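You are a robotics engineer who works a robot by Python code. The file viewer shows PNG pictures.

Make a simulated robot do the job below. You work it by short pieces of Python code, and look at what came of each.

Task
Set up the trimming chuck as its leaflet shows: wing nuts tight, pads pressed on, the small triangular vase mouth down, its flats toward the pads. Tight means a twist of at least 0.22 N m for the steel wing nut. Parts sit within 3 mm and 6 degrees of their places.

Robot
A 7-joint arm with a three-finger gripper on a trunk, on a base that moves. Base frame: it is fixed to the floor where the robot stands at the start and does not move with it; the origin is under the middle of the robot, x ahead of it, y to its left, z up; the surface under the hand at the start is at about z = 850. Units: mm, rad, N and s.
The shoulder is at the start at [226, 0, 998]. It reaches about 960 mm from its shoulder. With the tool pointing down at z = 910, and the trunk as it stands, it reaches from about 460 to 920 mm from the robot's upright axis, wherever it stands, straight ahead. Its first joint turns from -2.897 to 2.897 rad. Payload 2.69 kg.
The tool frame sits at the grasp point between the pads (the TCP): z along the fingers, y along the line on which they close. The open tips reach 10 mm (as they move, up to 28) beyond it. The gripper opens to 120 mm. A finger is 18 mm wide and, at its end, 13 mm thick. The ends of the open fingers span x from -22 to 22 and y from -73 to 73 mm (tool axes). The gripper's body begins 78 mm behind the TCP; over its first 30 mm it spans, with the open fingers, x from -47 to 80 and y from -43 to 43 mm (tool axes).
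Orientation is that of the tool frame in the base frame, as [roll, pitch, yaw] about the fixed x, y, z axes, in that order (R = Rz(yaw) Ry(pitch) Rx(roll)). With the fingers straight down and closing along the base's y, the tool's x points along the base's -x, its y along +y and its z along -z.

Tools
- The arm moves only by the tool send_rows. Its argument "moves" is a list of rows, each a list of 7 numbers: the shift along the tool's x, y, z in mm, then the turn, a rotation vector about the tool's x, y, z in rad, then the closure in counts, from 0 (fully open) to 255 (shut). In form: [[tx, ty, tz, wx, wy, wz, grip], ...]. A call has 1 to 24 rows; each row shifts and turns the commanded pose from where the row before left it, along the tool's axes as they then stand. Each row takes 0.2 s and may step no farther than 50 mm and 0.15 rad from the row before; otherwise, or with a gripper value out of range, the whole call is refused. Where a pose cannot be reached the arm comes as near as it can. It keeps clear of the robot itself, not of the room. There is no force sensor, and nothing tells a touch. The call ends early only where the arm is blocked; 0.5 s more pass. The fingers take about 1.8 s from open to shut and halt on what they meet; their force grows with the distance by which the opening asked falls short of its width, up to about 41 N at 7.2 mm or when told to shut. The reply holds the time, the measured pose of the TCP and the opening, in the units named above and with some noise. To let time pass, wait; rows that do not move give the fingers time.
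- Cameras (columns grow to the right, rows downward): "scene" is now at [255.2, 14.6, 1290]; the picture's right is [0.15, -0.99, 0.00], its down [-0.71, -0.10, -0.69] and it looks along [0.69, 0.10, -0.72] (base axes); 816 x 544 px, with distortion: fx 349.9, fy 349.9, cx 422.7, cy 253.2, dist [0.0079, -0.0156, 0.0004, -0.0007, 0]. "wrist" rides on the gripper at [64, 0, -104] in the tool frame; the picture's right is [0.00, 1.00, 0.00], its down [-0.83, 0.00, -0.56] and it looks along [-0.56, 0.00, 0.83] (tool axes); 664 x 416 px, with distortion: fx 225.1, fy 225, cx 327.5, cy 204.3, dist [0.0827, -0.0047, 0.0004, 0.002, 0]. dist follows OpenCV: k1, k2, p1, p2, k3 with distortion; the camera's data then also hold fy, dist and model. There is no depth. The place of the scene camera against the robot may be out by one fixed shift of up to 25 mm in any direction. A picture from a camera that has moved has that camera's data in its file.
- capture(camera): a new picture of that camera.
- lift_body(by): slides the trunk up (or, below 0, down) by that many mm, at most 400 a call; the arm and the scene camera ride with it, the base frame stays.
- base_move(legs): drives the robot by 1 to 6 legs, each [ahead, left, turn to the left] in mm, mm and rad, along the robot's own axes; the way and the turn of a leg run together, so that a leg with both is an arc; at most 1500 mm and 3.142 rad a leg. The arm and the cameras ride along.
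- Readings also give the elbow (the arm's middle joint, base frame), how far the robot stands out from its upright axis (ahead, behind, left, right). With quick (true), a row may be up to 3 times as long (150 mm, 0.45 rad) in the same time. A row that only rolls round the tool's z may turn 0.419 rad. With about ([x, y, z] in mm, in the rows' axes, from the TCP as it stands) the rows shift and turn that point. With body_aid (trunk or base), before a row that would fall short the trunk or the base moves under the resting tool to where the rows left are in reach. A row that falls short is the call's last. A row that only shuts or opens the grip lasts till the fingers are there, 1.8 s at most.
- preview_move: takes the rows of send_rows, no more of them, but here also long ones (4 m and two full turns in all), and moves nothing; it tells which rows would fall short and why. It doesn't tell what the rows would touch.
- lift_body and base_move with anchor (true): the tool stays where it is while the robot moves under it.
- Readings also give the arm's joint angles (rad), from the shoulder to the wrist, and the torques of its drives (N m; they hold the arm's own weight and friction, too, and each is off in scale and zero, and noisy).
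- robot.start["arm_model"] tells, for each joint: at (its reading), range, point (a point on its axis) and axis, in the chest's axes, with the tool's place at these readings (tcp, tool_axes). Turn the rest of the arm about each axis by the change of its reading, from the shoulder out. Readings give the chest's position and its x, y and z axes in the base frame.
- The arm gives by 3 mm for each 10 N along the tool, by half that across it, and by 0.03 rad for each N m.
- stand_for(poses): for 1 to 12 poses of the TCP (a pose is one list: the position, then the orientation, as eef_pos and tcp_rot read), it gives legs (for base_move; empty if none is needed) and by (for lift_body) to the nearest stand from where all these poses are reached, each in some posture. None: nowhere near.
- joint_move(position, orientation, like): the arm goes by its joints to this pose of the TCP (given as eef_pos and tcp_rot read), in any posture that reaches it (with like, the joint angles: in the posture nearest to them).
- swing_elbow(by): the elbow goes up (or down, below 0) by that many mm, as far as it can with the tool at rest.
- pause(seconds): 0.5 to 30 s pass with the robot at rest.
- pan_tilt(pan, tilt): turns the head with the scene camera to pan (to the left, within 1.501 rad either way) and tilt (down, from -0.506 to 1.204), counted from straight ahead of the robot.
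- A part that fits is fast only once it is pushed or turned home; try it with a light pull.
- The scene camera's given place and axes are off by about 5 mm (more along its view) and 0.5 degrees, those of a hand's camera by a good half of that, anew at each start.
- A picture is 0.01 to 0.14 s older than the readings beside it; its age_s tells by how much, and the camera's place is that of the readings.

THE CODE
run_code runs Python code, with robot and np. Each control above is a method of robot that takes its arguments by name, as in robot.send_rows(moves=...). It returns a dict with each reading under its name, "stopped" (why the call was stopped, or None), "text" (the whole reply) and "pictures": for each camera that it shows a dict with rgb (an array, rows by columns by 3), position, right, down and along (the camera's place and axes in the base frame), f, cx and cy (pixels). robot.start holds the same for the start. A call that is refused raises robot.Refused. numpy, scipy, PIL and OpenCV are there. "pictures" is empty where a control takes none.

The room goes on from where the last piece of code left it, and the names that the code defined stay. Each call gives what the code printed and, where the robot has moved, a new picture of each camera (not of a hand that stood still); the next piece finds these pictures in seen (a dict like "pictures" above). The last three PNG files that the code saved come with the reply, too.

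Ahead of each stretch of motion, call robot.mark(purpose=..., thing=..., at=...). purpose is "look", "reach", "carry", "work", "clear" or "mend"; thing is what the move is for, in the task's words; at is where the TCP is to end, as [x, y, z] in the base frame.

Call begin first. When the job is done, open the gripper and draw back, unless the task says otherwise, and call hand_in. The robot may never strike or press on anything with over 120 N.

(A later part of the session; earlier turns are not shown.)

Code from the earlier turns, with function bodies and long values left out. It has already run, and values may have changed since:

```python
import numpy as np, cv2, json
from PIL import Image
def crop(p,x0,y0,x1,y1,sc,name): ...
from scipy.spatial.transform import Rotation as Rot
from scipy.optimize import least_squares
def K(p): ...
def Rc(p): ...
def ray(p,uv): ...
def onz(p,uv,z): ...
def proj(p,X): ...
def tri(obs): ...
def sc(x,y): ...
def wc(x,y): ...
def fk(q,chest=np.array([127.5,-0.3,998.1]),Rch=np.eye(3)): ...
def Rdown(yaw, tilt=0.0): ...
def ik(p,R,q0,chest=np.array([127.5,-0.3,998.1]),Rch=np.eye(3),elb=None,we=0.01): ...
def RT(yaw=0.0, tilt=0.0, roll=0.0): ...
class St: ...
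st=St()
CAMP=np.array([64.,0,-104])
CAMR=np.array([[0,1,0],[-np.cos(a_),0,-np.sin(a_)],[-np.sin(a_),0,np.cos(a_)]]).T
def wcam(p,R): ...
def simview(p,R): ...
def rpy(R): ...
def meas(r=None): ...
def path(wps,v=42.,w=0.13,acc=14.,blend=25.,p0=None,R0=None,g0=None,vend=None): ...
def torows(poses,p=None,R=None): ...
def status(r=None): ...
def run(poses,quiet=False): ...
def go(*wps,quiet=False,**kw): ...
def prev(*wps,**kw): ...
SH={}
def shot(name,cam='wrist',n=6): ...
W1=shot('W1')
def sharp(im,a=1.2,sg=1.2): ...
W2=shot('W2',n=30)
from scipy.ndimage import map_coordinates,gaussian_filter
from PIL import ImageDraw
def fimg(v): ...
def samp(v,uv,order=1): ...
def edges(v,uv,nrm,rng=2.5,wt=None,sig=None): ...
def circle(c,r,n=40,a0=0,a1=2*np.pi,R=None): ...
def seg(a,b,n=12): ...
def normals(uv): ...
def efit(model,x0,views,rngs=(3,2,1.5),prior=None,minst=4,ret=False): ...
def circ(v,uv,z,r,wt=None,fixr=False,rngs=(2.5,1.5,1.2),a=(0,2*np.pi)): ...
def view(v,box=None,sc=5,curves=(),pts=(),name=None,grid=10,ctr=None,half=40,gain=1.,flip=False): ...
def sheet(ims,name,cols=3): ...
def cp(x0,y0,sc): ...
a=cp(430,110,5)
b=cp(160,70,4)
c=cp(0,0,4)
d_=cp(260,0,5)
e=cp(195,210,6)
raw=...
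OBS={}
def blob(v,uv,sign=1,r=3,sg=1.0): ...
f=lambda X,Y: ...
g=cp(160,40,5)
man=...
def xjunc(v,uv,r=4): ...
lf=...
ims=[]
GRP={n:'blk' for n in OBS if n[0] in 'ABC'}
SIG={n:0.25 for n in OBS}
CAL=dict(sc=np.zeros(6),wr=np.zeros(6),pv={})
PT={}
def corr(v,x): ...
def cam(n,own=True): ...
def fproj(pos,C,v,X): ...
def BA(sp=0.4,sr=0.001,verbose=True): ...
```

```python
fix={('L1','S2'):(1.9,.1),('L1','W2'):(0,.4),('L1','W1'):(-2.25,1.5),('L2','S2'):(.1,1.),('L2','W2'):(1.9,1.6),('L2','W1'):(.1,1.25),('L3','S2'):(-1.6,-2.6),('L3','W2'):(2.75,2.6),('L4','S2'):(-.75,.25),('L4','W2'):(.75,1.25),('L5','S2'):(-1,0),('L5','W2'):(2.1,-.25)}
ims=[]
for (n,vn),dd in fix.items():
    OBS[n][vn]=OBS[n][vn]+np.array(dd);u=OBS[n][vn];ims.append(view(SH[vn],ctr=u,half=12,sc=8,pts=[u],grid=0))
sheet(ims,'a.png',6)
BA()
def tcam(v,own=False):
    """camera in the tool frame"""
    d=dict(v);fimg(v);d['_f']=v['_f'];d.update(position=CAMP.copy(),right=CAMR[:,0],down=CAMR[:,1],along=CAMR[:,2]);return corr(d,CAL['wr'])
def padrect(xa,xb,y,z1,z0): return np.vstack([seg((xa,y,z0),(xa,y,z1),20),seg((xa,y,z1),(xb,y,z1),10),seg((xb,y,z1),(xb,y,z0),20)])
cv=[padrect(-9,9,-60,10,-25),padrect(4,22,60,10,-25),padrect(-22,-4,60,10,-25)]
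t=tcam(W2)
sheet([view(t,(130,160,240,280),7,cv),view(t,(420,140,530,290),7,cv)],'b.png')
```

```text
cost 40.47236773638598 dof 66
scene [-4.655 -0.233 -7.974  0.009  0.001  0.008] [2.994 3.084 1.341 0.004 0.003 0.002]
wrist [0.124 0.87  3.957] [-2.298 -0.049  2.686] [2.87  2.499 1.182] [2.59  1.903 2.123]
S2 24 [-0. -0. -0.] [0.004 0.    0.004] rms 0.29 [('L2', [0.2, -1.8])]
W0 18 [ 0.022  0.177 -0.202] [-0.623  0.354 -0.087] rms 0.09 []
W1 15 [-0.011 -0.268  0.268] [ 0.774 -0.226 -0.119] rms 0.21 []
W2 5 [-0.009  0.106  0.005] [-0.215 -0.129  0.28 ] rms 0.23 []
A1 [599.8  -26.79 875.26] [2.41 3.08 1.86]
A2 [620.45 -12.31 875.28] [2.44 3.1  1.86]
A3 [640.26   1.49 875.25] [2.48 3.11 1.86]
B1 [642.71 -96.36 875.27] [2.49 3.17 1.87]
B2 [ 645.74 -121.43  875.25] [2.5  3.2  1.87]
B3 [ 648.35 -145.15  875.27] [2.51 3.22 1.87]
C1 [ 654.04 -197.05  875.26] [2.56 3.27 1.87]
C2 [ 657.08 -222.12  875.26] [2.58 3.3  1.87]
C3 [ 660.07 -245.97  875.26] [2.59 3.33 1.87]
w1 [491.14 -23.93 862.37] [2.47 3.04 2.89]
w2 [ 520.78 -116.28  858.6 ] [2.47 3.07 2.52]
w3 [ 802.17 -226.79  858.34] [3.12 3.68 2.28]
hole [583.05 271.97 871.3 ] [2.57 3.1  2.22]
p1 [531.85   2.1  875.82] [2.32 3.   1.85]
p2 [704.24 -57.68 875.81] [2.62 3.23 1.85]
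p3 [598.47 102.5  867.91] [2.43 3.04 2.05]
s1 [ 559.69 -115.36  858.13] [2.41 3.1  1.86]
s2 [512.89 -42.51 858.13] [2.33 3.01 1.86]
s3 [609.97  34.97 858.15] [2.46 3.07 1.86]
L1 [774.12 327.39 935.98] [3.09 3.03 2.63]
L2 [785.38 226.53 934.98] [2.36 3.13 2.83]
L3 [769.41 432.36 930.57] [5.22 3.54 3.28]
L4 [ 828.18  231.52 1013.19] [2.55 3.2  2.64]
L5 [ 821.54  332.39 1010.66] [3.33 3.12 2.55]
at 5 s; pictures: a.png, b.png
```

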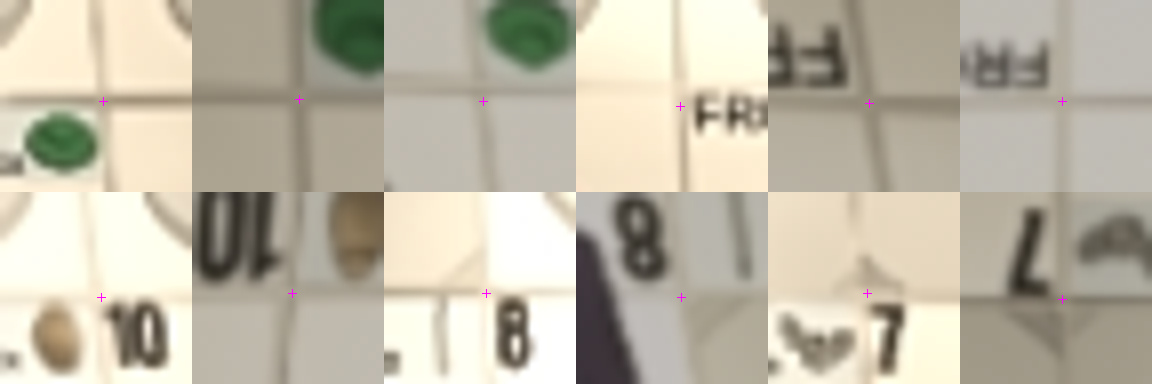

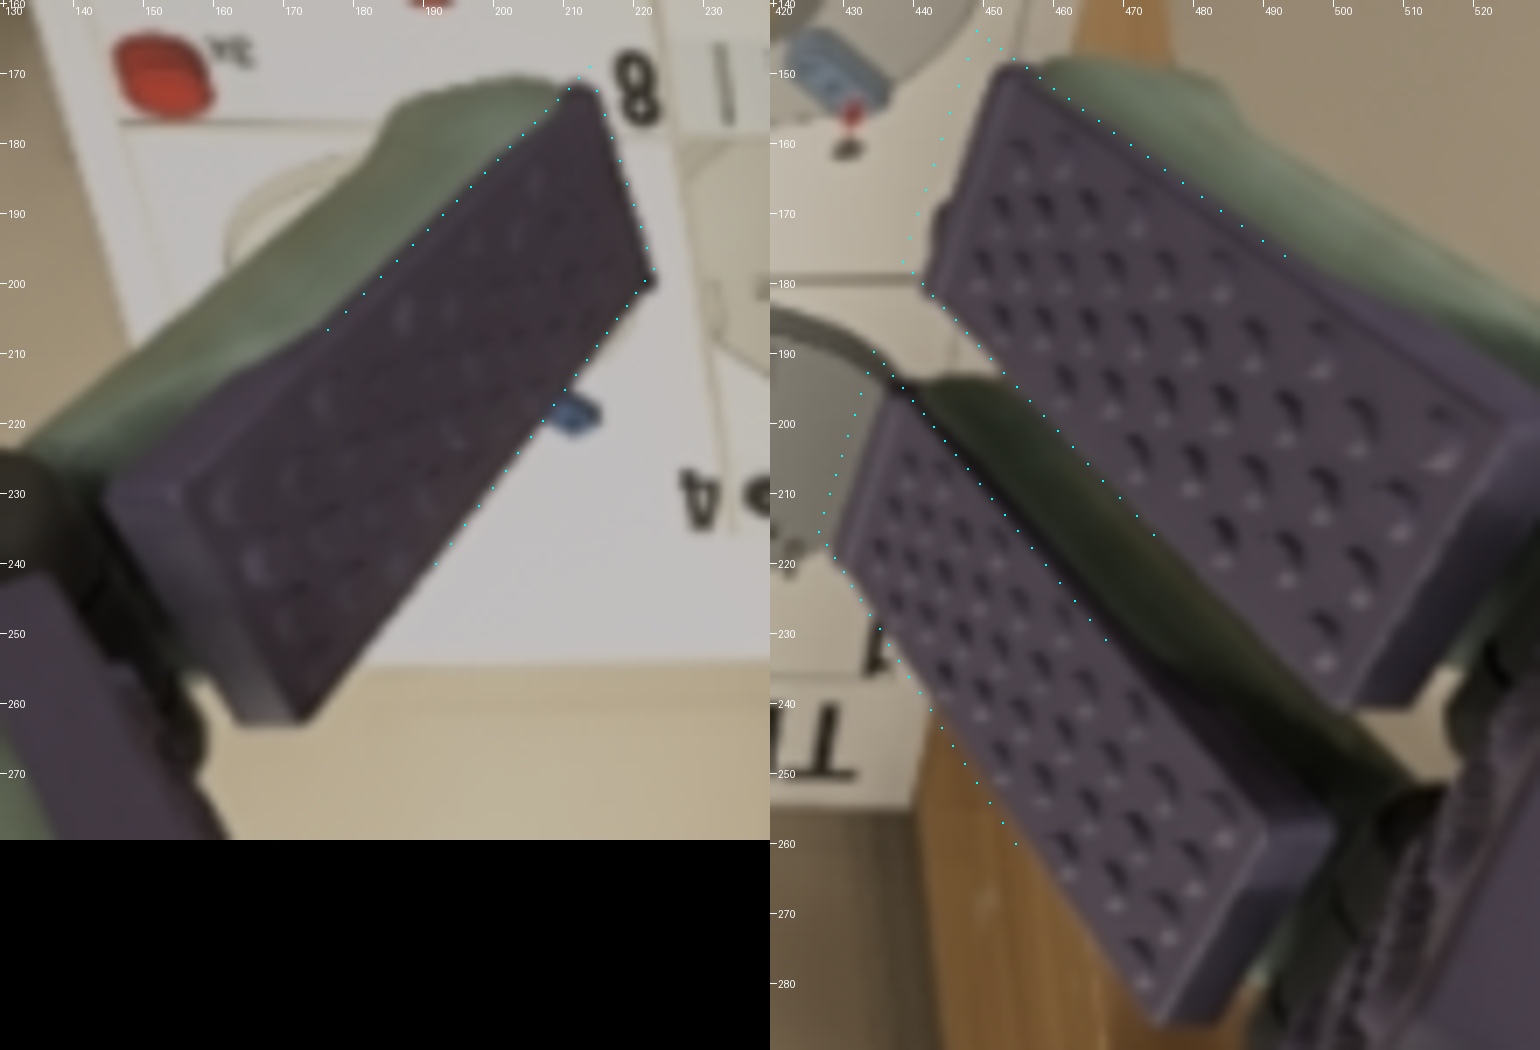

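```python
del OBS['L2']['S2'];del OBS['L3']
BA(verbose=False)
cS,c0,c1=cam('S2'),cam('W0'),cam('W1')
def pm(x,v):
    if v['f']>300: return [(circle([x[0],x[1],x[2]],x[3],80,-1.2,1.6),None),(circle([x[0],x[1],x[2]],x[3],30,1.7,2.6),None)]
    return [(circle([x[0],x[1],x[2]],x[3],100,-2.6,0.8),None),(circle([x[0],x[1],x[2]],x[3],40,1.7,2.5),None)]
x,rms=efit(pm,[583,272,871.5,135],[cS,c1],(8,4,2,1.5));print(x,rms)
print('pins',[onz(cS,e(*u),871.5) for u in [(367,268),(933,273),(500,688)]])
print('studs',[onz(cS,e(*u),871.5) for u in [(313,240),(1010,246),(468,785)]])
print(tri([(cS,e(1003,170)),(c1,d_(205,1012))]),tri([(cS,e(430,718)),(c1,d_(778,115))]),tri([(cS,e(493,668)),(c1,d_(712,293))]),tri([(cS,e(931,251)),(c1,d_(291,932))]))
print('cone top',tri([(cS,a(757,303)),(c0,b(490,1000))]))
for u,w_ in [((508,301),(712,1000)),((609,302),(630,1004)),((710,303),(550,1009)),((498,333),(710,965)),((598,338),(633,970)),((700,339),(555,975)),((763,492),(484,850)),((1243,1191),(158,303)),((688,612),(546,750)),((520,385),(652,920)),((930,688),(375,703))]:
    print(tri([(cS,a(*u)),(c0,b(*w_))]))
cv=[circle(x[:3],x[3],200)]
sheet([view(cS,(195,210,395,370),4,cv),view(c1,(265,0,525,240),3,cv)],'a.png')
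sheet([view(cS,(560,160,600,200),14),view(c0,(265,290,305,330),14,gain=1.4),view(c1,(45,272,85,312),14,gain=1.4)],'b.png')
```

```text
cost 26.242360963462154 dof 63
scene [-4.956  0.293 -7.956  0.007  0.001  0.008] [3.003 3.201 1.34  0.004 0.003 0.002]
wrist [ 0.23  -0.673  4.07 ] [-2.332  0.224  2.738] [2.875 2.723 1.192] [2.608 1.924 2.175]
S2 22 [-0.  0. -0.] [0.003 0.    0.004] rms 0.15 []
W0 18 [ 0.026  0.167 -0.155] [-0.578  0.331 -0.165] rms 0.09 []
W1 15 [-0.027 -0.273  0.184] [ 0.72  -0.291  0.049] rms 0.21 []
W2 4 [0.005 0.093 0.043] [-0.206 -0.034  0.192] rms 0.2 []
[581.644 272.145 871.74  132.924] 0.3257754049424465
pins [array([617.996, 357.814, 871.5  ]), array([637.479, 199.111, 871.5  ]), array([491.766, 261.741, 871.5  ])]
studs [array([626.464, 378.376, 871.5  ]), array([650.785, 180.419, 871.5  ]), array([466.344, 257.99 , 871.5  ])]
(array([651.125, 178.939, 900.478]), [array([-0.1,  0.2]), array([-0.2,  0.3])]) (array([467.525, 258.938, 897.404]), [array([-0.1,  0. ]), array([-0.2,  0.1])]) (array([491.043, 260.799, 880.995]), [array([-0.5,  0.1]), array([-0.7,  0.3])]) (array([637.311, 198.653, 879.98 ]), [array([-0.2,  0.2]), array([-0.3,  0.3])])
cone top (array([ 898.938, -209.848,  904.435]), [array([-0.3,  0.8]), array([-0.2,  0.9])])
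(array([812.424, -95.656, 951.954]), [array([ 0., -0.]), array([ 0., -0.])])
(array([ 818.422, -131.668,  950.56 ]), [array([-0. ,  0.1]), array([-0. ,  0.1])])
(array([ 822.714, -167.286,  950.275]), [array([-0.1,  0.1]), array([-0. ,  0.2])])
(array([816.609, -95.794, 934.854]), [array([-0.1,  0.5]), array([-0. ,  0.5])])
(array([ 815.315, -130.746,  937.301]), [array([-0. ,  0.1]), array([-0. ,  0.2])])
(array([ 815.758, -165.862,  939.394]), [array([-0.1,  0.3]), array([-0.1,  0.3])])
(array([ 823.141, -211.007,  868.463]), [array([-0. ,  0.4]), array([0. , 0.4])])
(array([ 528.909, -284.628,  872.168]), [array([0.4, 0.1]), array([0.4, 0.1])])
(array([ 753.156, -174.077,  864.581]), [array([0. , 0.3]), array([0.1, 0.3])])
(array([ 886.359, -123.951,  866.641]), [array([-0.1,  0.3]), array([-0. ,  0.3])])
(array([ 713.703, -246.672,  873.172]), [array([0.4, 0.6]), array([0.4, 0.6])])
at 5 s; pictures: a.png, b.png
```

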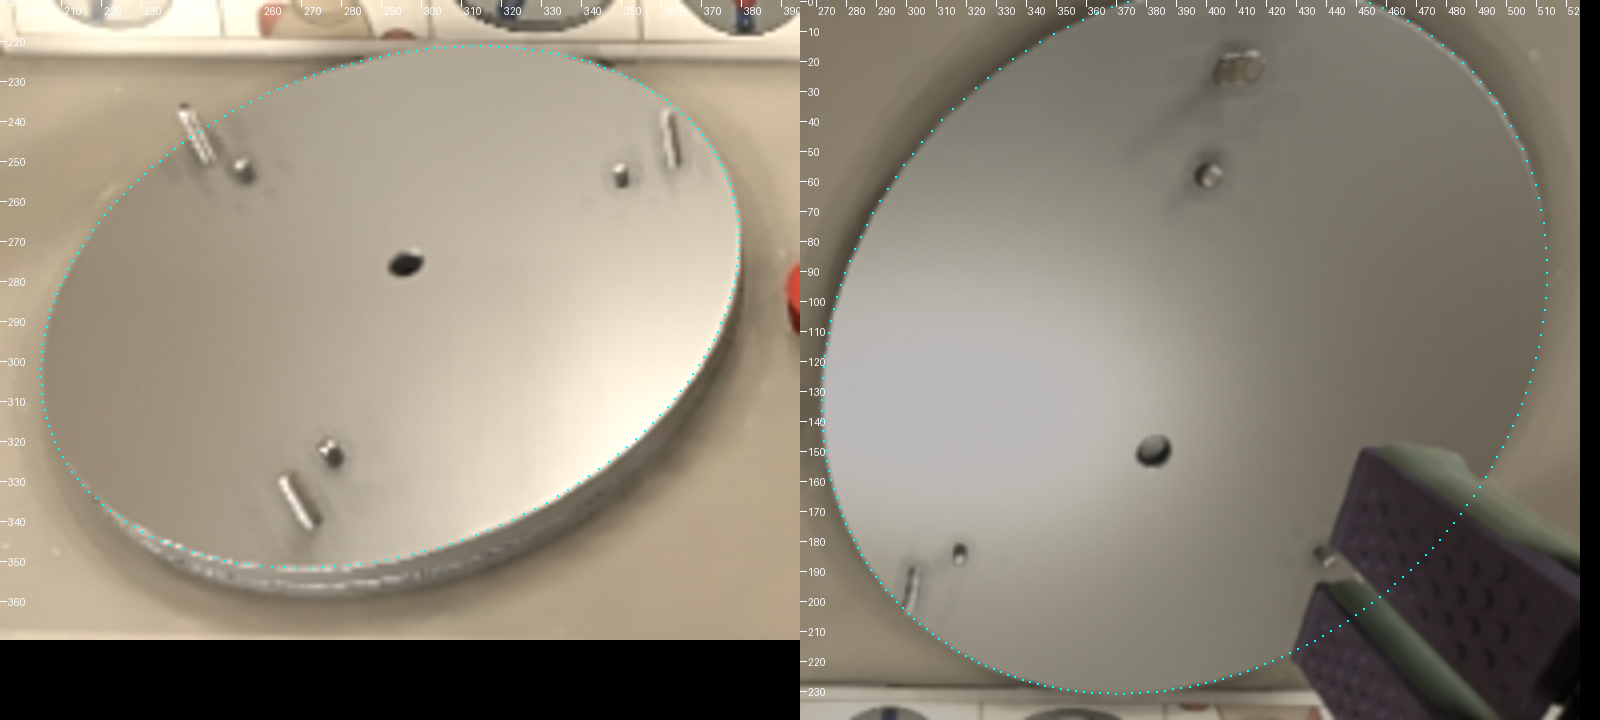

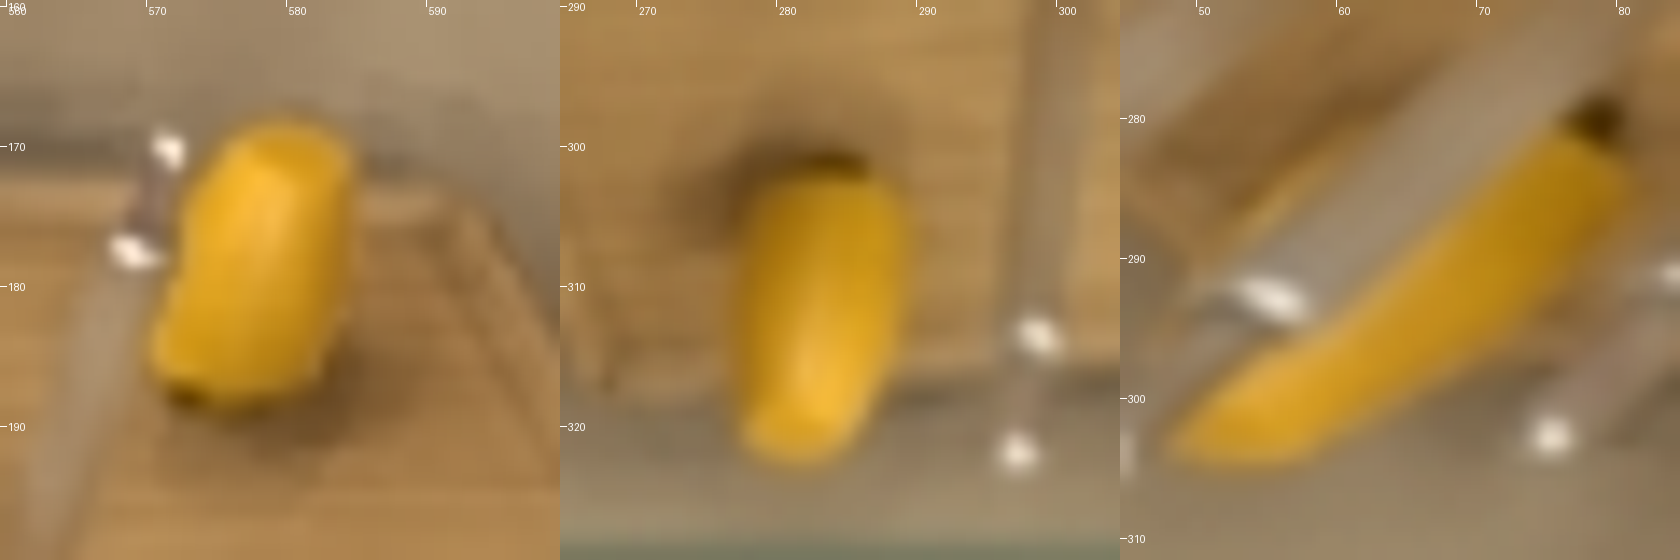

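```python
def tc(v,m):
    d=dict(v);fimg(v);d['_f']=v['_f'];d.update(position=CAMP.copy(),right=CAMR[:,0],down=CAMR[:,1],along=CAMR[:,2]);return corr(d,m)
def fm(x,v):
    zt=10;h=60.05;bv=x[3]
    return [(seg((-9+bv,-h,zt-4),(-9+bv,-h,zt-42),25),None),(seg((-6,-h,zt),(6,-h,zt)),None),
            (seg((4+bv,h,zt-4),(4+bv,h,zt-15),12),None),(seg((12,h,zt),(19,h,zt)),None),
            (seg((-22+bv,h,zt-4),(-22+bv,h,zt-42),25),None),(seg((-19,h,zt),(-7,h,zt)),None)]
for vn in ['W2','W1','W0']:
    V=lambda x:tc(SH[vn],np.r_[x[:3],CAL['wr'][3:]])
    x,rms=efit(fm,[0,0,3,0],[V],(4,2,1.5),prior=[5,5,5,1]);print(vn,x,rms,V(x)['position'])
print('BA',tc(W2,CAL['wr'])['position'])
print(onz(cS,(592,174),866),onz(cS,(425,172),866),onz(cS,(699,366),866),onz(cS,(418,362),866),onz(cS,(500,169),850))
print('vase top',onz(cS,(472.5,126),1000),onz(cS,(472.5,126),985),onz(cS,(466,207),858))
def true(n):
    v=SH[n];Rt=Rc(v)@CAMR.T;return v['position']-Rt@CAMP,Rt
qq=np.array(st.last['joint angles'])
for c in [([640,100,1060],RT(0.1,0.4)),([720,-170,1020],RT(0.05,0.1)),([880,-209,960],RT(0.05,0.1)),([895,-209,900],RT(0.05,0.1))]:
    qq,e1,e2,el=ik(np.array(c[0]),c[1],qq);print(qq,e1,el)
prev(([640,60,1060],RT(0.1,0.35),0),([730,-175,1015],RT(0.05,0.1),0),([885,-209,960],RT(0.05,0.1),140),([895,-209,900],RT(0.05,0.1),140),v=48,w=0.145,acc=30)
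```

```text
W2 [-0.335 -0.101  5.549  0.046] 0.7124988291225601 [ 61.002  -0.335 -99.33 ]
W1 [-0.487  0.055  5.434  0.049] 0.6501240951494477 [ 60.936  -0.487 -99.512]
W0 [-0.525 -0.021  5.499  0.043] 0.6711608574594194 [ 60.963  -0.525 -99.416]
BA [  62.299    0.23  -100.242]
[ 953.827 -254.77   866.   ] [913.45  109.212 866.   ] [ 508.863 -306.189  866.   ] [464.839  57.449 866.   ] [973.573 -58.225 850.   ]
vase top [ 867.718   15.392 1000.   ] [899.153  15.23  985.   ] [811.119  12.404 858.   ]
[-1.46   1.98   0.984  2.047  1.228  1.587  2.283] 6.525483356173991e-06 [ 292.312  317.066 1159.136]
[-0.536  2.049  1.362  1.562  1.179  1.721  1.983] 1.2572857388922898e-05 [ 517.106  131.425 1170.235]
[-0.091  1.894  1.595  0.791  1.391  1.707  2.382] 2.961544217097505e-05 [ 571.002   -4.211 1111.435]
[-0.091  1.811  1.63   0.797  1.426  1.624  2.386] 6.516147810902063e-07 [ 579.421   -3.49  1081.737]
18 rows every row is in reach
at 5 s; pictures: scene, wrist
```

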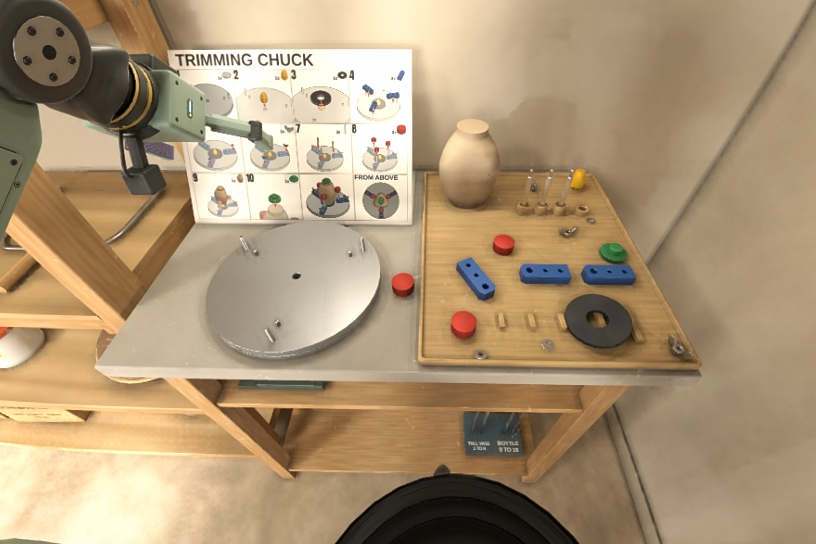

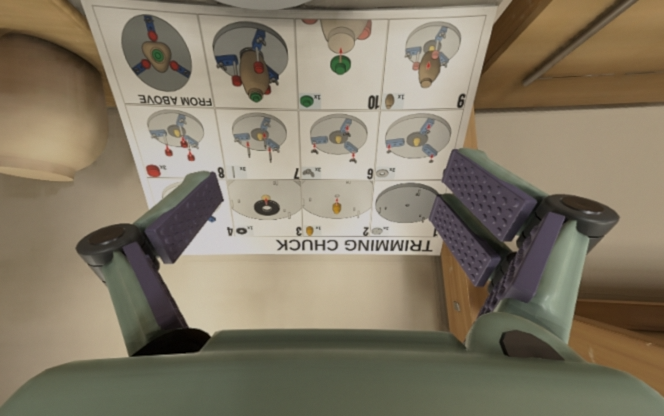

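```python
robot.mark(purpose='reach',thing='yellow centring cone',at=[895,-209,902])
r=go(([640,40,1055],RT(0.1,0.35),0),([745,-180,1010],RT(0.05,0.1),0),blend=110)
W3=shot('W3');print(true('W3')[0]-st.p,Rot.from_matrix(true('W3')[1]@st.R.T).as_rotvec())
view(cam('W3'),(170,0,500,330),4,name='a.png',gain=1.3,grid=20)
```

```text
t 8.5 pos [ 744.5 -179.9 1009.2] err [-0.5  0.1 -0.8] roterr [0.005 0.001 0.001] w 120.1 stop None
  q [-0.457, 2.012, 1.393, 1.461, 1.236, 1.74, 2.021] tau [-0.66, 23.67, -12.94, -2.89, 0.29, -0.04, 0.06] chest z 996.3
[ 0.331 -0.629 -1.493] [0.004 0.    0.004]
at 9 s; pictures: scene, wrist, a.png
```

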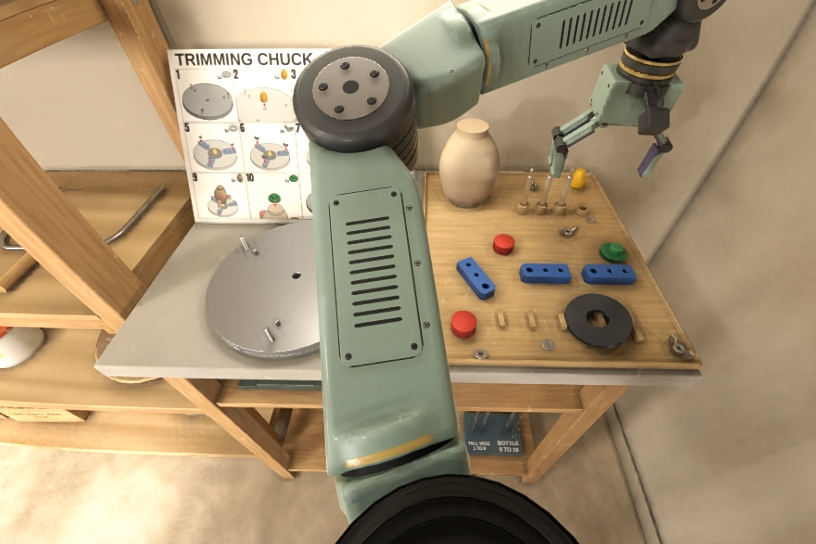

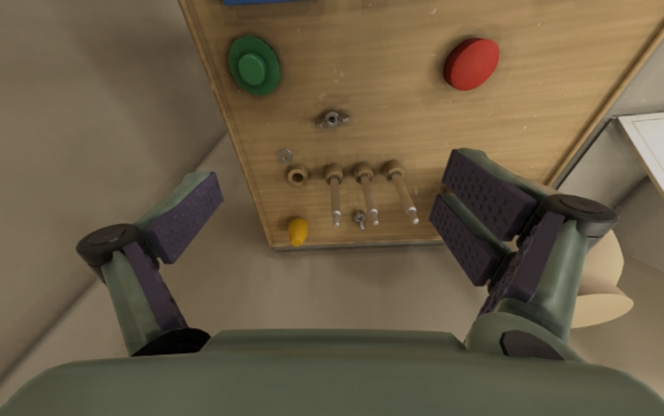

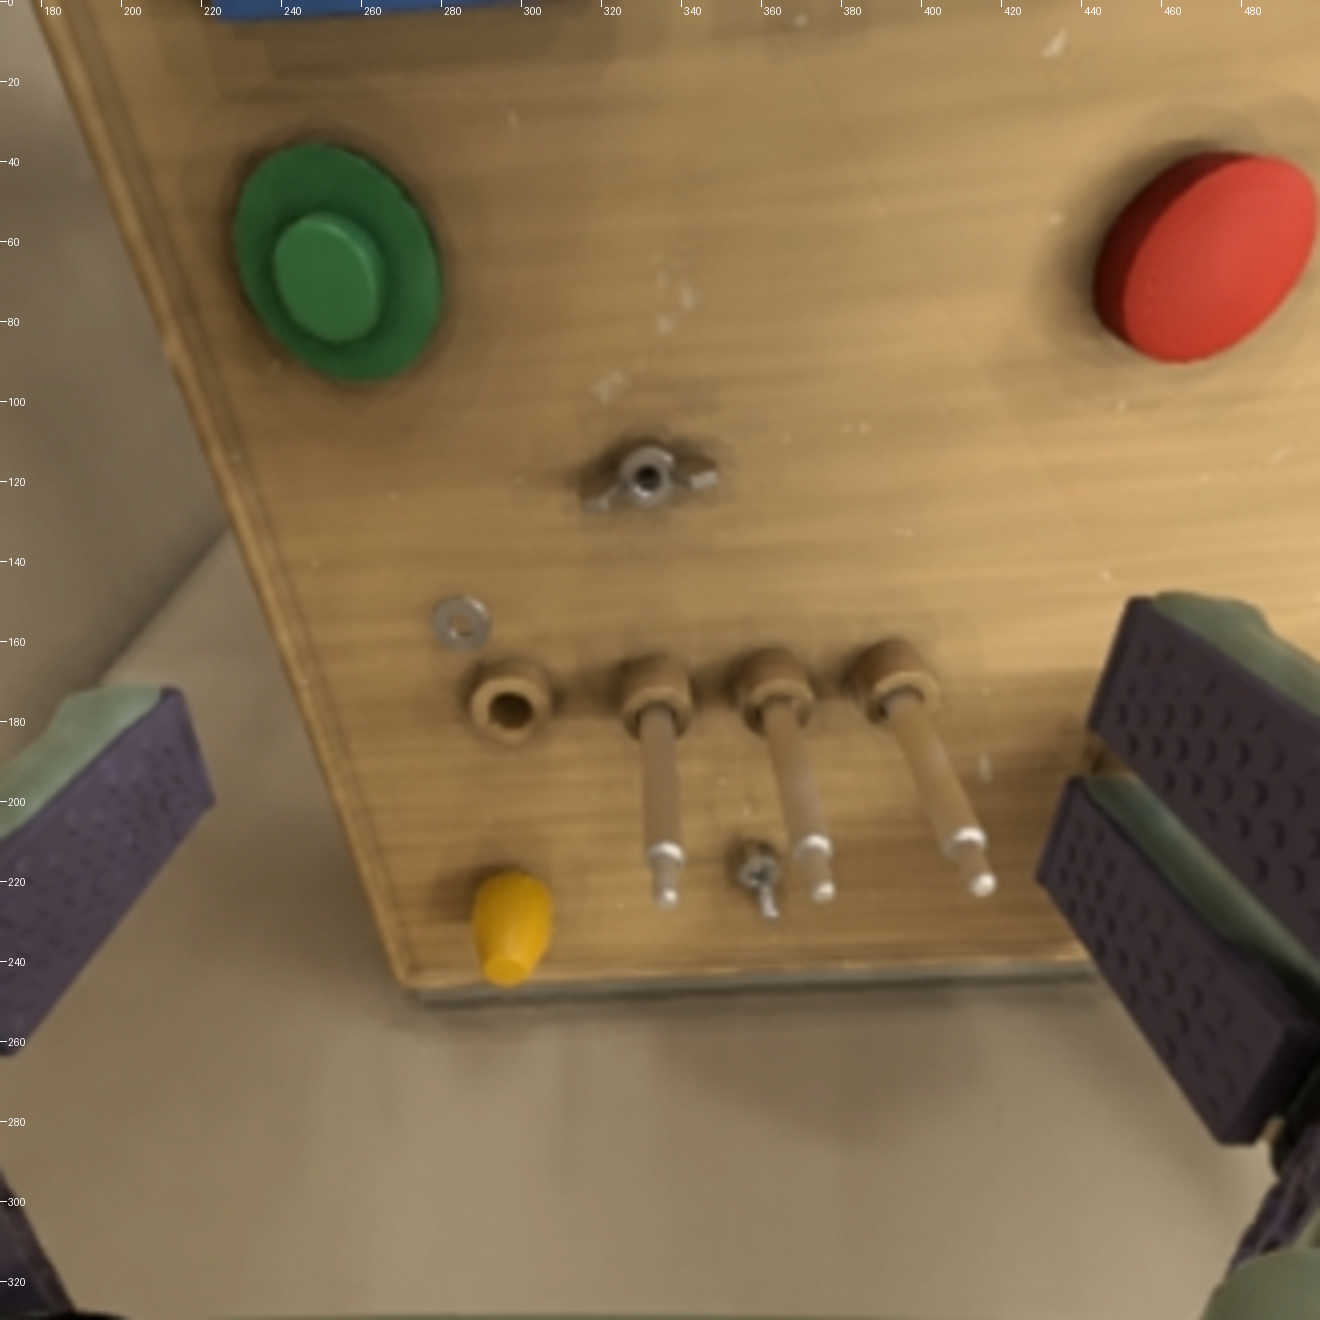

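```python
RAD=dict(A1=5,A2=3.1,A3=3.3,B1=5,B2=3.1,B3=3.3,C1=5,C2=3.1,C3=3.3,w1=9,w2=9,w3=9,p1=17.7,p2=17.7,p3=17.7,hole=6.5)
def addc(n,vn,uv=None,z=None,r=None,show=None,**kw):
    v=cam(vn);z=PT[n][2] if z is None else z;r=RAD[n] if r is None else r;RAD.setdefault(n,r)
    uv=proj(v,PT[n]) if uv is None else np.array(uv,float)
    u,x,rms=circ(v,uv,z,r,**kw);OBS.setdefault(n,{})[vn]=u
    print(n,vn,u.round(2),(u-uv).round(1),'r',x[2].round(2),'rms',round(rms,2))
    if show is not None:
        h=int(max(10,np.ptp(proj(v,circle([x[0],x[1],z],x[2])),axis=0).max()*0.8));show.append(view(v,ctr=u,half=h,sc=110/h,curves=[circle([x[0],x[1],z],x[2])],grid=0,gain=1.3))
def specks(vn,th=4.):
    v=cam(vn);g=fimg(v)[...,2];d=gaussian_filter(g,0.8)-gaussian_filter(g,2.5)
    from scipy.ndimage import maximum_filter
    f=fimg(v);bg=gaussian_filter(f,(3,3,0));sd=np.sqrt(np.maximum(gaussian_filter(f[...,0]**2,3)-bg[...,0]**2,0))
    m=(d==maximum_filter(d,7))&(d>th)&(bg[...,0]>bg[...,2]*1.5)&(bg[...,1]>bg[...,2]*1.25)&(sd<7)
    out=[]
    for y,x in zip(*np.nonzero(m)):
        u,s_=blob(v,(x,y),r=1)
        if u is not None: out.append(u)
    return np.array(out).reshape(-1,2)
def addspecks(vn,others,z=None,tol=1.6,th=4.):
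    z=PT['s1'][2] if z is None else z
    v=cam(vn);U=specks(vn,th);k=0
    if not len(U): return
    X=onz(v,U,z)
    for u,p in zip(U,X):
        ex=[n for n in PT if n[0]=='s' and n in OBS and np.linalg.norm(PT[n]-p)<tol]
        if ex: OBS[ex[0]][vn]=u;k+=1;continue
        o={}
        for on in others:
            if on not in SPK: SPK[on]=specks(on,th)
            if not len(SPK[on]): continue
            Y=onz(cam(on),SPK[on],z);dd=np.linalg.norm(Y-p,axis=1)
            if dd.min()<tol: o[on]=SPK[on][dd.argmin()]
        if o:
            n='s%d'%(10+len(OBS));o[vn]=u;OBS[n]=o;PT[n]=p;GRP[n]='tray';SIG[n]=0.3;k+=1
    print(vn,len(U),'specks,',k,'tied')
SPK={}
ims=[]
addc('p2','W3',show=ims);addc('w3','W3',show=ims)
for vn,uv in [('S2',a(930,688)),('W0',b(375,703)),('W3',(251,69.5))]: addc('cap',vn,uv,874,10.5,show=ims)
for vn,uv in [('S2',a(763,492)),('W0',b(484,850)),('W3',(297,177))]: addc('col',vn,uv,868,6,show=ims)
addc('n2','W3',(331.5,118.5),866,3,show=ims);addc('n2','W0',b(546,750),866,3,show=ims)
addspecks('W3',['W0','W1','S2']);addspecks('W1',['W0','S2']);addspecks('W0',['S2'])
sheet(ims,'a.png',5)
BA()
```

```text
p2 W3 [473.79  66.51] [-3.5  3.5] r 17.65 rms 0.24
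w3 W3 [284.66 155.23] [-0.8  1.2] r 9.18 rms 0.19
cap S2 [615.82 246.85] [ 0.2 -0.3] r 10.94 rms 0.25
cap W0 [253.97 246.45] [0.6 1.1] r 10.93 rms 0.37
cap W3 [251.32  70.19] [0.3 0.7] r 10.83 rms 0.25
col S2 [582.03 208.3 ] [-0.2  0.3] r 6.41 rms 0.17
col W0 [280.57 282.51] [-0.1  0.4] r 6.1 rms 0.12
col W3 [297.18 177.22] [0.2 0.2] r 6.63 rms 0.1
n2 W3 [331.58 119.12] [0.1 0.6] r 3.08 rms 0.15
n2 W0 [296.35 257.47] [0.2 0.3] r 2.79 rms 0.12
W3 40 specks, 1 tied
W1 24 specks, 6 tied
W0 20 specks, 6 tied
cost 45.460459465010395 dof 90
scene [-4.561 -2.209 -8.457  0.007 -0.     0.008] [2.848 2.88  1.284 0.003 0.002 0.002]
wrist [-0.057  1.424  4.243] [-3.645  1.455  2.059] [2.754 2.457 1.123] [2.139 1.559 1.468]
S2 29 [-0. -0. -0.] [ 0.003 -0.     0.004] rms 0.16 []
W0 24 [-0.299  0.223 -0.033] [-0.7   -0.431  0.075] rms 0.14 []
W1 19 [ 0.165 -0.172  0.301] [ 0.525 -0.005  0.051] rms 0.21 []
W2 4 [0.01  0.081 0.046] [-0.185 -0.032  0.22 ] rms 0.22 []
W3 6 [ 0.123 -0.106 -0.239] [ 0.259  0.508 -0.289] rms 0.1 []
A1 [601.5  -26.77 874.53] [2.14 2.82 1.78]
A2 [622.21 -12.25 874.54] [2.16 2.83 1.78]
A3 [642.07   1.62 874.52] [2.18 2.83 1.78]
B1 [644.62 -96.51 874.52] [2.16 2.85 1.78]
B2 [ 647.69 -121.63  874.5 ] [2.16 2.86 1.78]
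B3 [ 650.35 -145.42  874.52] [2.16 2.87 1.78]
C1 [ 655.99 -197.56  874.52] [2.16 2.89 1.78]
C2 [ 659.06 -222.72  874.52] [2.16 2.9  1.78]
C3 [ 662.07 -246.65  874.52] [2.16 2.91 1.78]
w1 [492.51 -23.94 861.46] [2.29 2.84 2.83]
w2 [ 522.22 -116.61  857.89] [2.25 2.81 2.43]
w3 [ 804.97 -227.41  857.33] [2.39 3.02 2.04]
hole [584.44 272.98 870.64] [2.3  2.96 2.07]
p1 [533.32   2.09 874.92] [2.11 2.78 1.77]
p2 [706.88 -57.98 874.86] [2.16 2.88 1.77]
p3 [599.83 102.99 867.63] [2.19 2.83 1.97]
s1 [ 561.26 -115.65  857.4 ] [2.12 2.82 1.77]
s2 [514.37 -42.55 857.38] [2.1  2.78 1.77]
s3 [611.64  35.2  857.41] [2.18 2.82 1.77]
L1 [774.14 327.71 937.09] [2.81 2.89 2.34]
L2 [786.11 226.96 936.2 ] [2.57 2.93 2.93]
L4 [ 828.71  231.96 1014.  ] [2.35 2.94 2.46]
L5 [ 821.86  332.76 1011.47] [3.09 2.94 2.33]
cap [ 717.27 -246.76  875.02] [2.18 2.91 1.97]
col [ 828.7  -212.3   867.46] [2.58 2.97 2.2 ]
n2 [ 757.47 -174.51  864.42] [2.28 2.91 2.17]
s36 [ 718.67 -168.    857.42] [2.18 2.89 1.77]
s37 [515.63 -74.72 857.4 ] [2.1  2.8  1.77]
s38 [513.97  34.26 857.39] [2.12 2.78 1.77]
s39 [545.35  45.85 857.41] [2.14 2.79 1.77]
s40 [577.27  36.43 857.39] [2.16 2.81 1.77]
at 9 s; pictures: a.png
```

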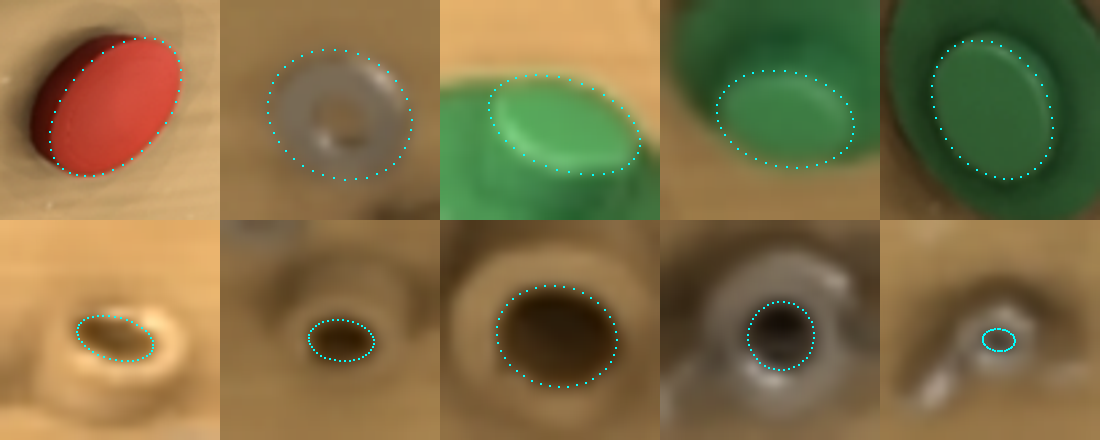

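```python
addspecks('W3',['W0','W1','S2'],tol=2.0);BA(verbose=False)
def sil(v,cx,cy,zs,rs,R=None,z0=0):
    """outline of a solid of revolution: two curves"""
    zs=np.asarray(zs,float);rs=np.asarray(rs,float);dr=np.gradient(rs,zs)
    o=np.array([cx,cy,z0]);C=v['position']-o
    if R is not None: C=R.T@C
    D=np.hypot(C[0],C[1]);psi=np.arctan2(C[1],C[0]);k=np.arccos(np.clip((rs-dr*(zs-C[2]))/D,-0.999,0.999))
    out=[]
    for sg in(1,-1):
        P=np.c_[rs*np.cos(psi+sg*k),rs*np.sin(psi+sg*k),zs];out.append(o+(P if R is None else P@R.T))
    return out,psi
def arc(v,c,r,side,span=1.3,n=20,R=None):
    C=v['position']-np.asarray(c,float)
    if R is not None: C=R.T@C
    psi=np.arctan2(C[1],C[0])+(0 if side=='near' else np.pi)
    return circle(c,r,n,psi-span,psi+span,R)
def conem(x,v):
    cx,cy,zb,zt,r0,r1,r2=x;t=np.linspace(0.05,0.95,20);rs=np.polyval(np.polyfit([0,.5,1],[r0,r1,r2],2),t)
    (A,B),psi=sil(v,cx,cy,zb+(zt-zb)*t,rs)
    return [(A,None),(B,None),(arc(v,[cx,cy,zt],r2,'far'),None),(arc(v,[cx,cy,zb],r0,'near',1.0),None)]
vs=[cam(n) for n in['S2','W0','W3']]
print(tri([(vs[0],a(757,303)),(vs[1],b(490,1000)),(vs[2],(296,242.5))]))
x,rms=efit(conem,[903,-211,868,904,12,12,7],vs,(4,3,2,1.5),prior=[9,9,5,5,3,3,3]);print(x,rms)
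sheet([view(v,ctr=[x[0],x[1],885],half=20,sc=12,curves=[c for c,_ in conem(x,v)],gain=1.3) for v in vs],'a.png');CONE=x
```

```text
W3 40 specks, 3 tied
cost 50.26664262988277 dof 94
scene [-4.8   -2.73  -8.417  0.006  0.     0.008] [2.847 2.809 1.251 0.003 0.002 0.002]
wrist [-0.062  1.665  4.074] [-3.568  2.107  2.327] [2.754 2.438 1.111] [2.083 1.489 1.458]
S2 31 [-0. -0. -0.] [0.003 0.    0.004] rms 0.16 []
W0 24 [-0.331  0.174  0.049] [-0.603 -0.541 -0.063] rms 0.14 []
W1 19 [ 0.21  -0.183  0.332] [ 0.552 -0.056 -0.028] rms 0.23 [('L1', [-0.2, -1.2])]
W2 4 [0.    0.061 0.052] [-0.148 -0.045  0.216] rms 0.22 []
W3 8 [ 0.12  -0.023 -0.36 ] [ 0.1    0.701 -0.061] rms 0.11 []
(array([ 913.552, -213.222,  899.096]), [array([-0.6,  0.4]), array([-0.6,  0.8]), array([ 0.1, -0.4])])
[ 913.102 -213.367  866.255  899.336   13.206   12.828    7.832] 0.2998531599421224
at 9 s; pictures: a.png
```

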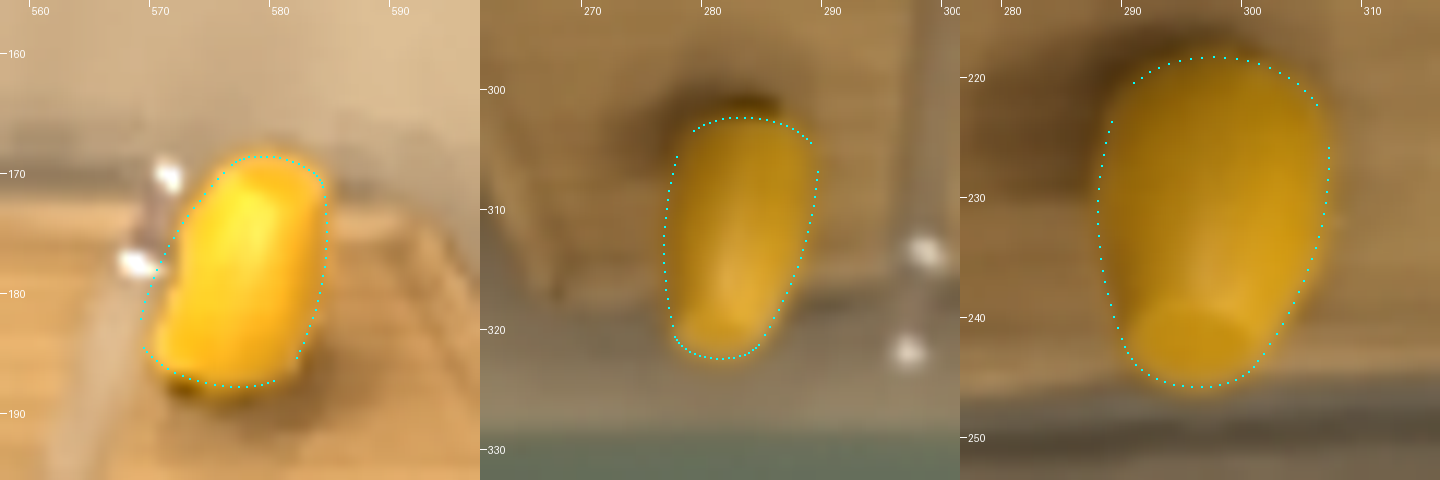

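```python
Rg=RT(0.0,0.15)
tip=np.array([913.1,-213.4,871.5]);pg=tip-Rg[:,2]*28;print(pg)
ph=pg-Rg[:,2]*45
prev(([870,-211,1002],Rg,110),(ph,Rg,140),(pg,Rg,140))
robot.mark(purpose='reach',thing='yellow centring cone',at=pg.tolist())
r=go(([875,-211,1002],Rg,120),(ph,Rg,140),blend=40)
W4=shot('W4')
def rep(n): 
    p,R=true(n);print(n,'true-cmd',p-SH[n]['cp'],Rot.from_matrix(R@SH[n]['cR'].T).as_rotvec()*1000,'| read-true',SH[n]['tcp']-p,Rot.from_matrix(SH[n]['R']@R.T).as_rotvec()*1000)
rep('W4');v=cam('W4')
view(v,(200,40,460,300),5,name='a.png',gain=1.3,grid=20,curves=[c for c,_ in conem(CONE,v)])
```

```text
[ 908.916 -213.4    899.186]
9 rows every row is in reach
t 10.9 pos [ 901.6 -214.9  946.5] err [-0.591 -1.5    2.82 ] roterr [ 0.001 -0.001 -0.001] w 54.7 stop None
  q [-0.051, 1.862, 1.597, 0.721, 1.452, 1.653, 2.468] tau [-0.59, 33.86, -8.57, -1.32, 0.25, -0.22, 0.04] chest z 996.3
W4 true-cmd [-0.335  0.015  1.265] [ 0.306 -1.438  3.633] | read-true [-0.256 -1.515  1.555] [ 0.282  0.439 -4.137]
at 11 s; pictures: scene, wrist, a.png
```

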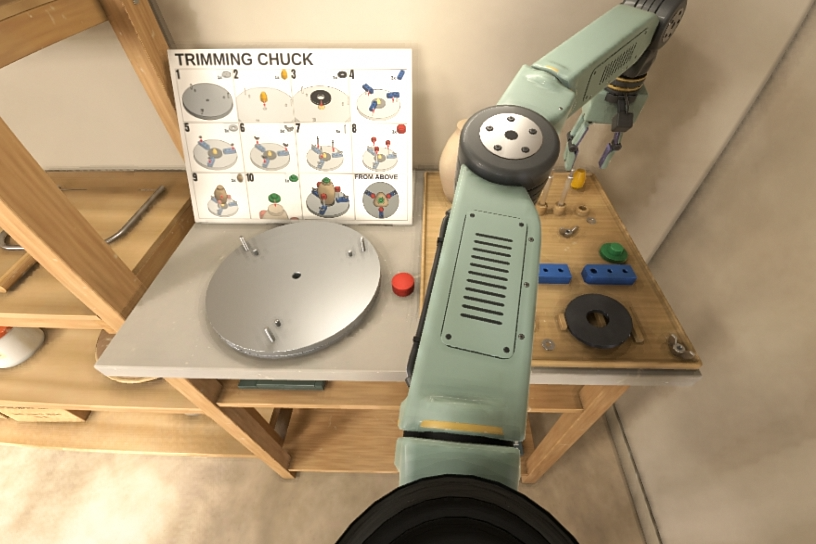

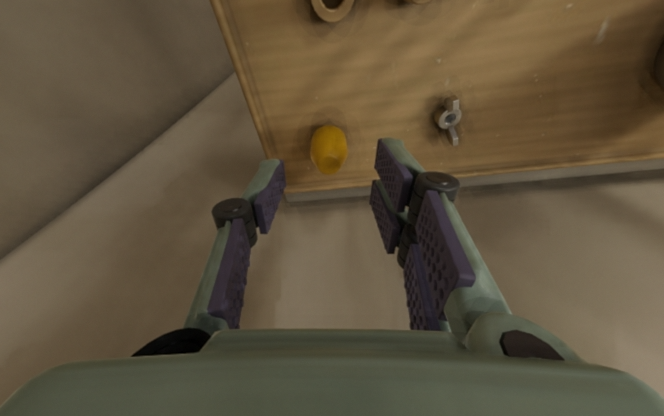

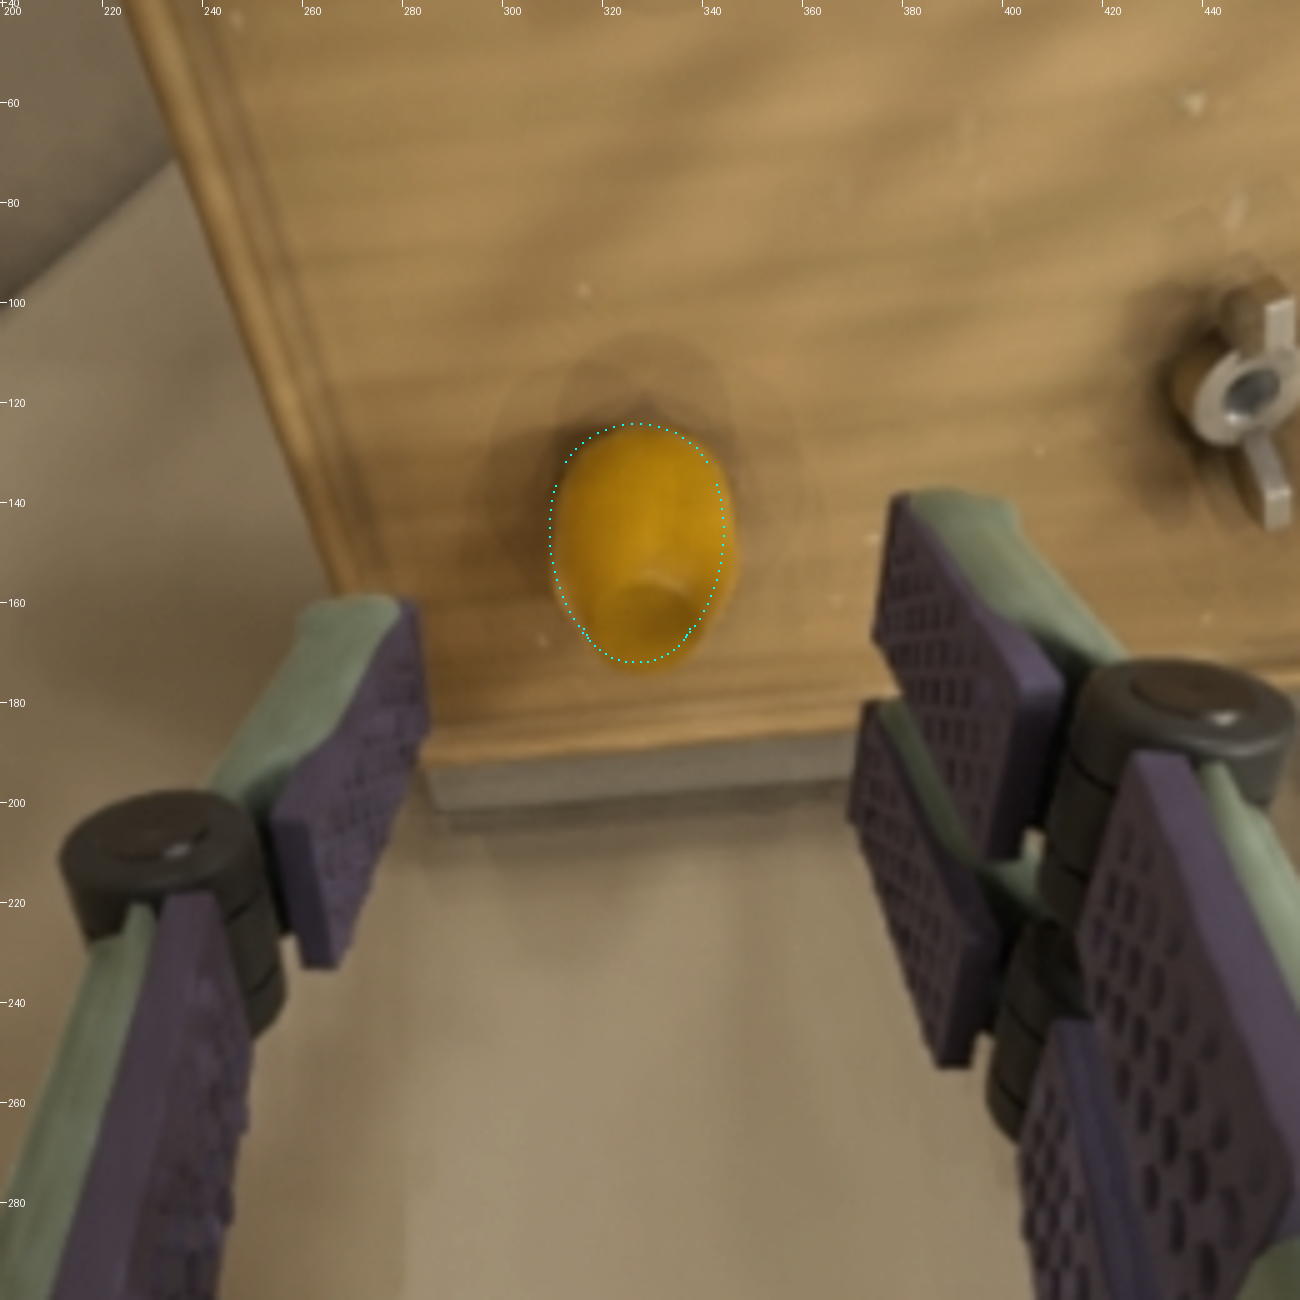

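```python
ims=[]
addc('n3','W4',(450,118),865,3,show=ims);addc('n3','W3',(359.5,218),865,3,show=ims)
addspecks('W4',['W3'],tol=2.5,th=3);BA(verbose=False)
vs=[cam(n) for n in['S2','W0','W3','W4']]
x,rms=efit(conem,CONE,vs,(3,2,1.5),prior=[9,9,5,5,3,3,3]);print(x,rms,PT['n3']);CONE=x
x4,rms=efit(conem,CONE,vs[3:],(3,2,1.5),prior=[9,9,.01,.01,.3,.3,.3]);print(x4,rms)
# fingers
def fm2(x,v):
    x0,ya,yb,zt,ta,tb=x
    A=lambda xx,dz:(xx+x0,ya+ta*dz,zt-dz);B=lambda xx,dz:(xx+x0,yb+tb*dz,zt-dz)
    return [(seg(A(-9,4),A(-9,42),25),None),(seg(A(-6,0),A(6,0)),None),
            (seg(B(4,3),B(4,10),8),None),(seg(B(8,0),B(19,0)),None),
            (seg(B(-22,4),B(-22,42),25),None),(seg(B(-19,0),B(-7,0)),None)]
for vn,w,z in [('W2',60,10),('W3',60,10),('W4',27.3,27)]:
    t=tc(SH[vn],CAL['wr']);x,rms=efit(fm2,[0,-w,w,z,0,0],[t],(4,2,1.5),prior=[3,3,3,3,.002,.002]);print(vn,x,rms)
view(t,(240,130,420,260),7,[c for c,_ in fm2(x,t)],name='a.png',gain=1.4)
print(t['position'])
```

```text
n3 W4 [450.04 117.81] [ 0.  -0.2] r 3.54 rms 0.28
n3 W3 [359.   217.45] [-0.5 -0.5] r 0.03 rms 0.15
W4 33 specks, 1 tied
cost 63.5670261281511 dof 97
scene [-5.192 -3.219 -8.551  0.007 -0.001  0.007] [2.807 2.784 1.24  0.003 0.002 0.001]
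wrist [0.411 1.886 3.619] [-5.735  3.218  0.62 ] [2.71  2.401 1.1  ] [1.895 1.398 1.322]
S2 31 [-0. -0. -0.] [ 0.003 -0.     0.003] rms 0.16 []
W0 24 [-0.276  0.243  0.121] [-0.608 -0.546  0.184] rms 0.13 []
W1 19 [ 0.187 -0.294  0.177] [ 0.988 -0.206 -0.065] rms 0.23 [('L1', [-0.3, -1.3])]
W2 4 [0.005 0.063 0.051] [-0.152 -0.037  0.224] rms 0.22 []
W3 10 [ 0.456  0.386 -0.373] [-0.752  1.331  0.003] rms 0.2 []
W4 2 [-0.364 -0.364  0.088] [ 0.365 -0.452 -0.329] rms 0.16 []
[ 914.    -212.042  868.432  900.585   14.22    12.697    7.947] 0.3505695713010753 [ 895.049 -123.555  868.425]
[ 913.817 -212.33   868.432  900.585   14.143   13.241    8.079] 0.46730808561487547
W2 [ -2.89  -59.999  62.83   10.151  -0.03    0.001] 0.6032533407798295
W3 [ -3.078 -60.023  63.153  10.122  -0.032   0.001] 0.5425722192310017
W4 [ -2.483 -26.511  29.684  28.033  -0.029   0.015] 0.521987985529669
[  60.421    0.411 -102.039]
at 11 s; pictures: a.png
```

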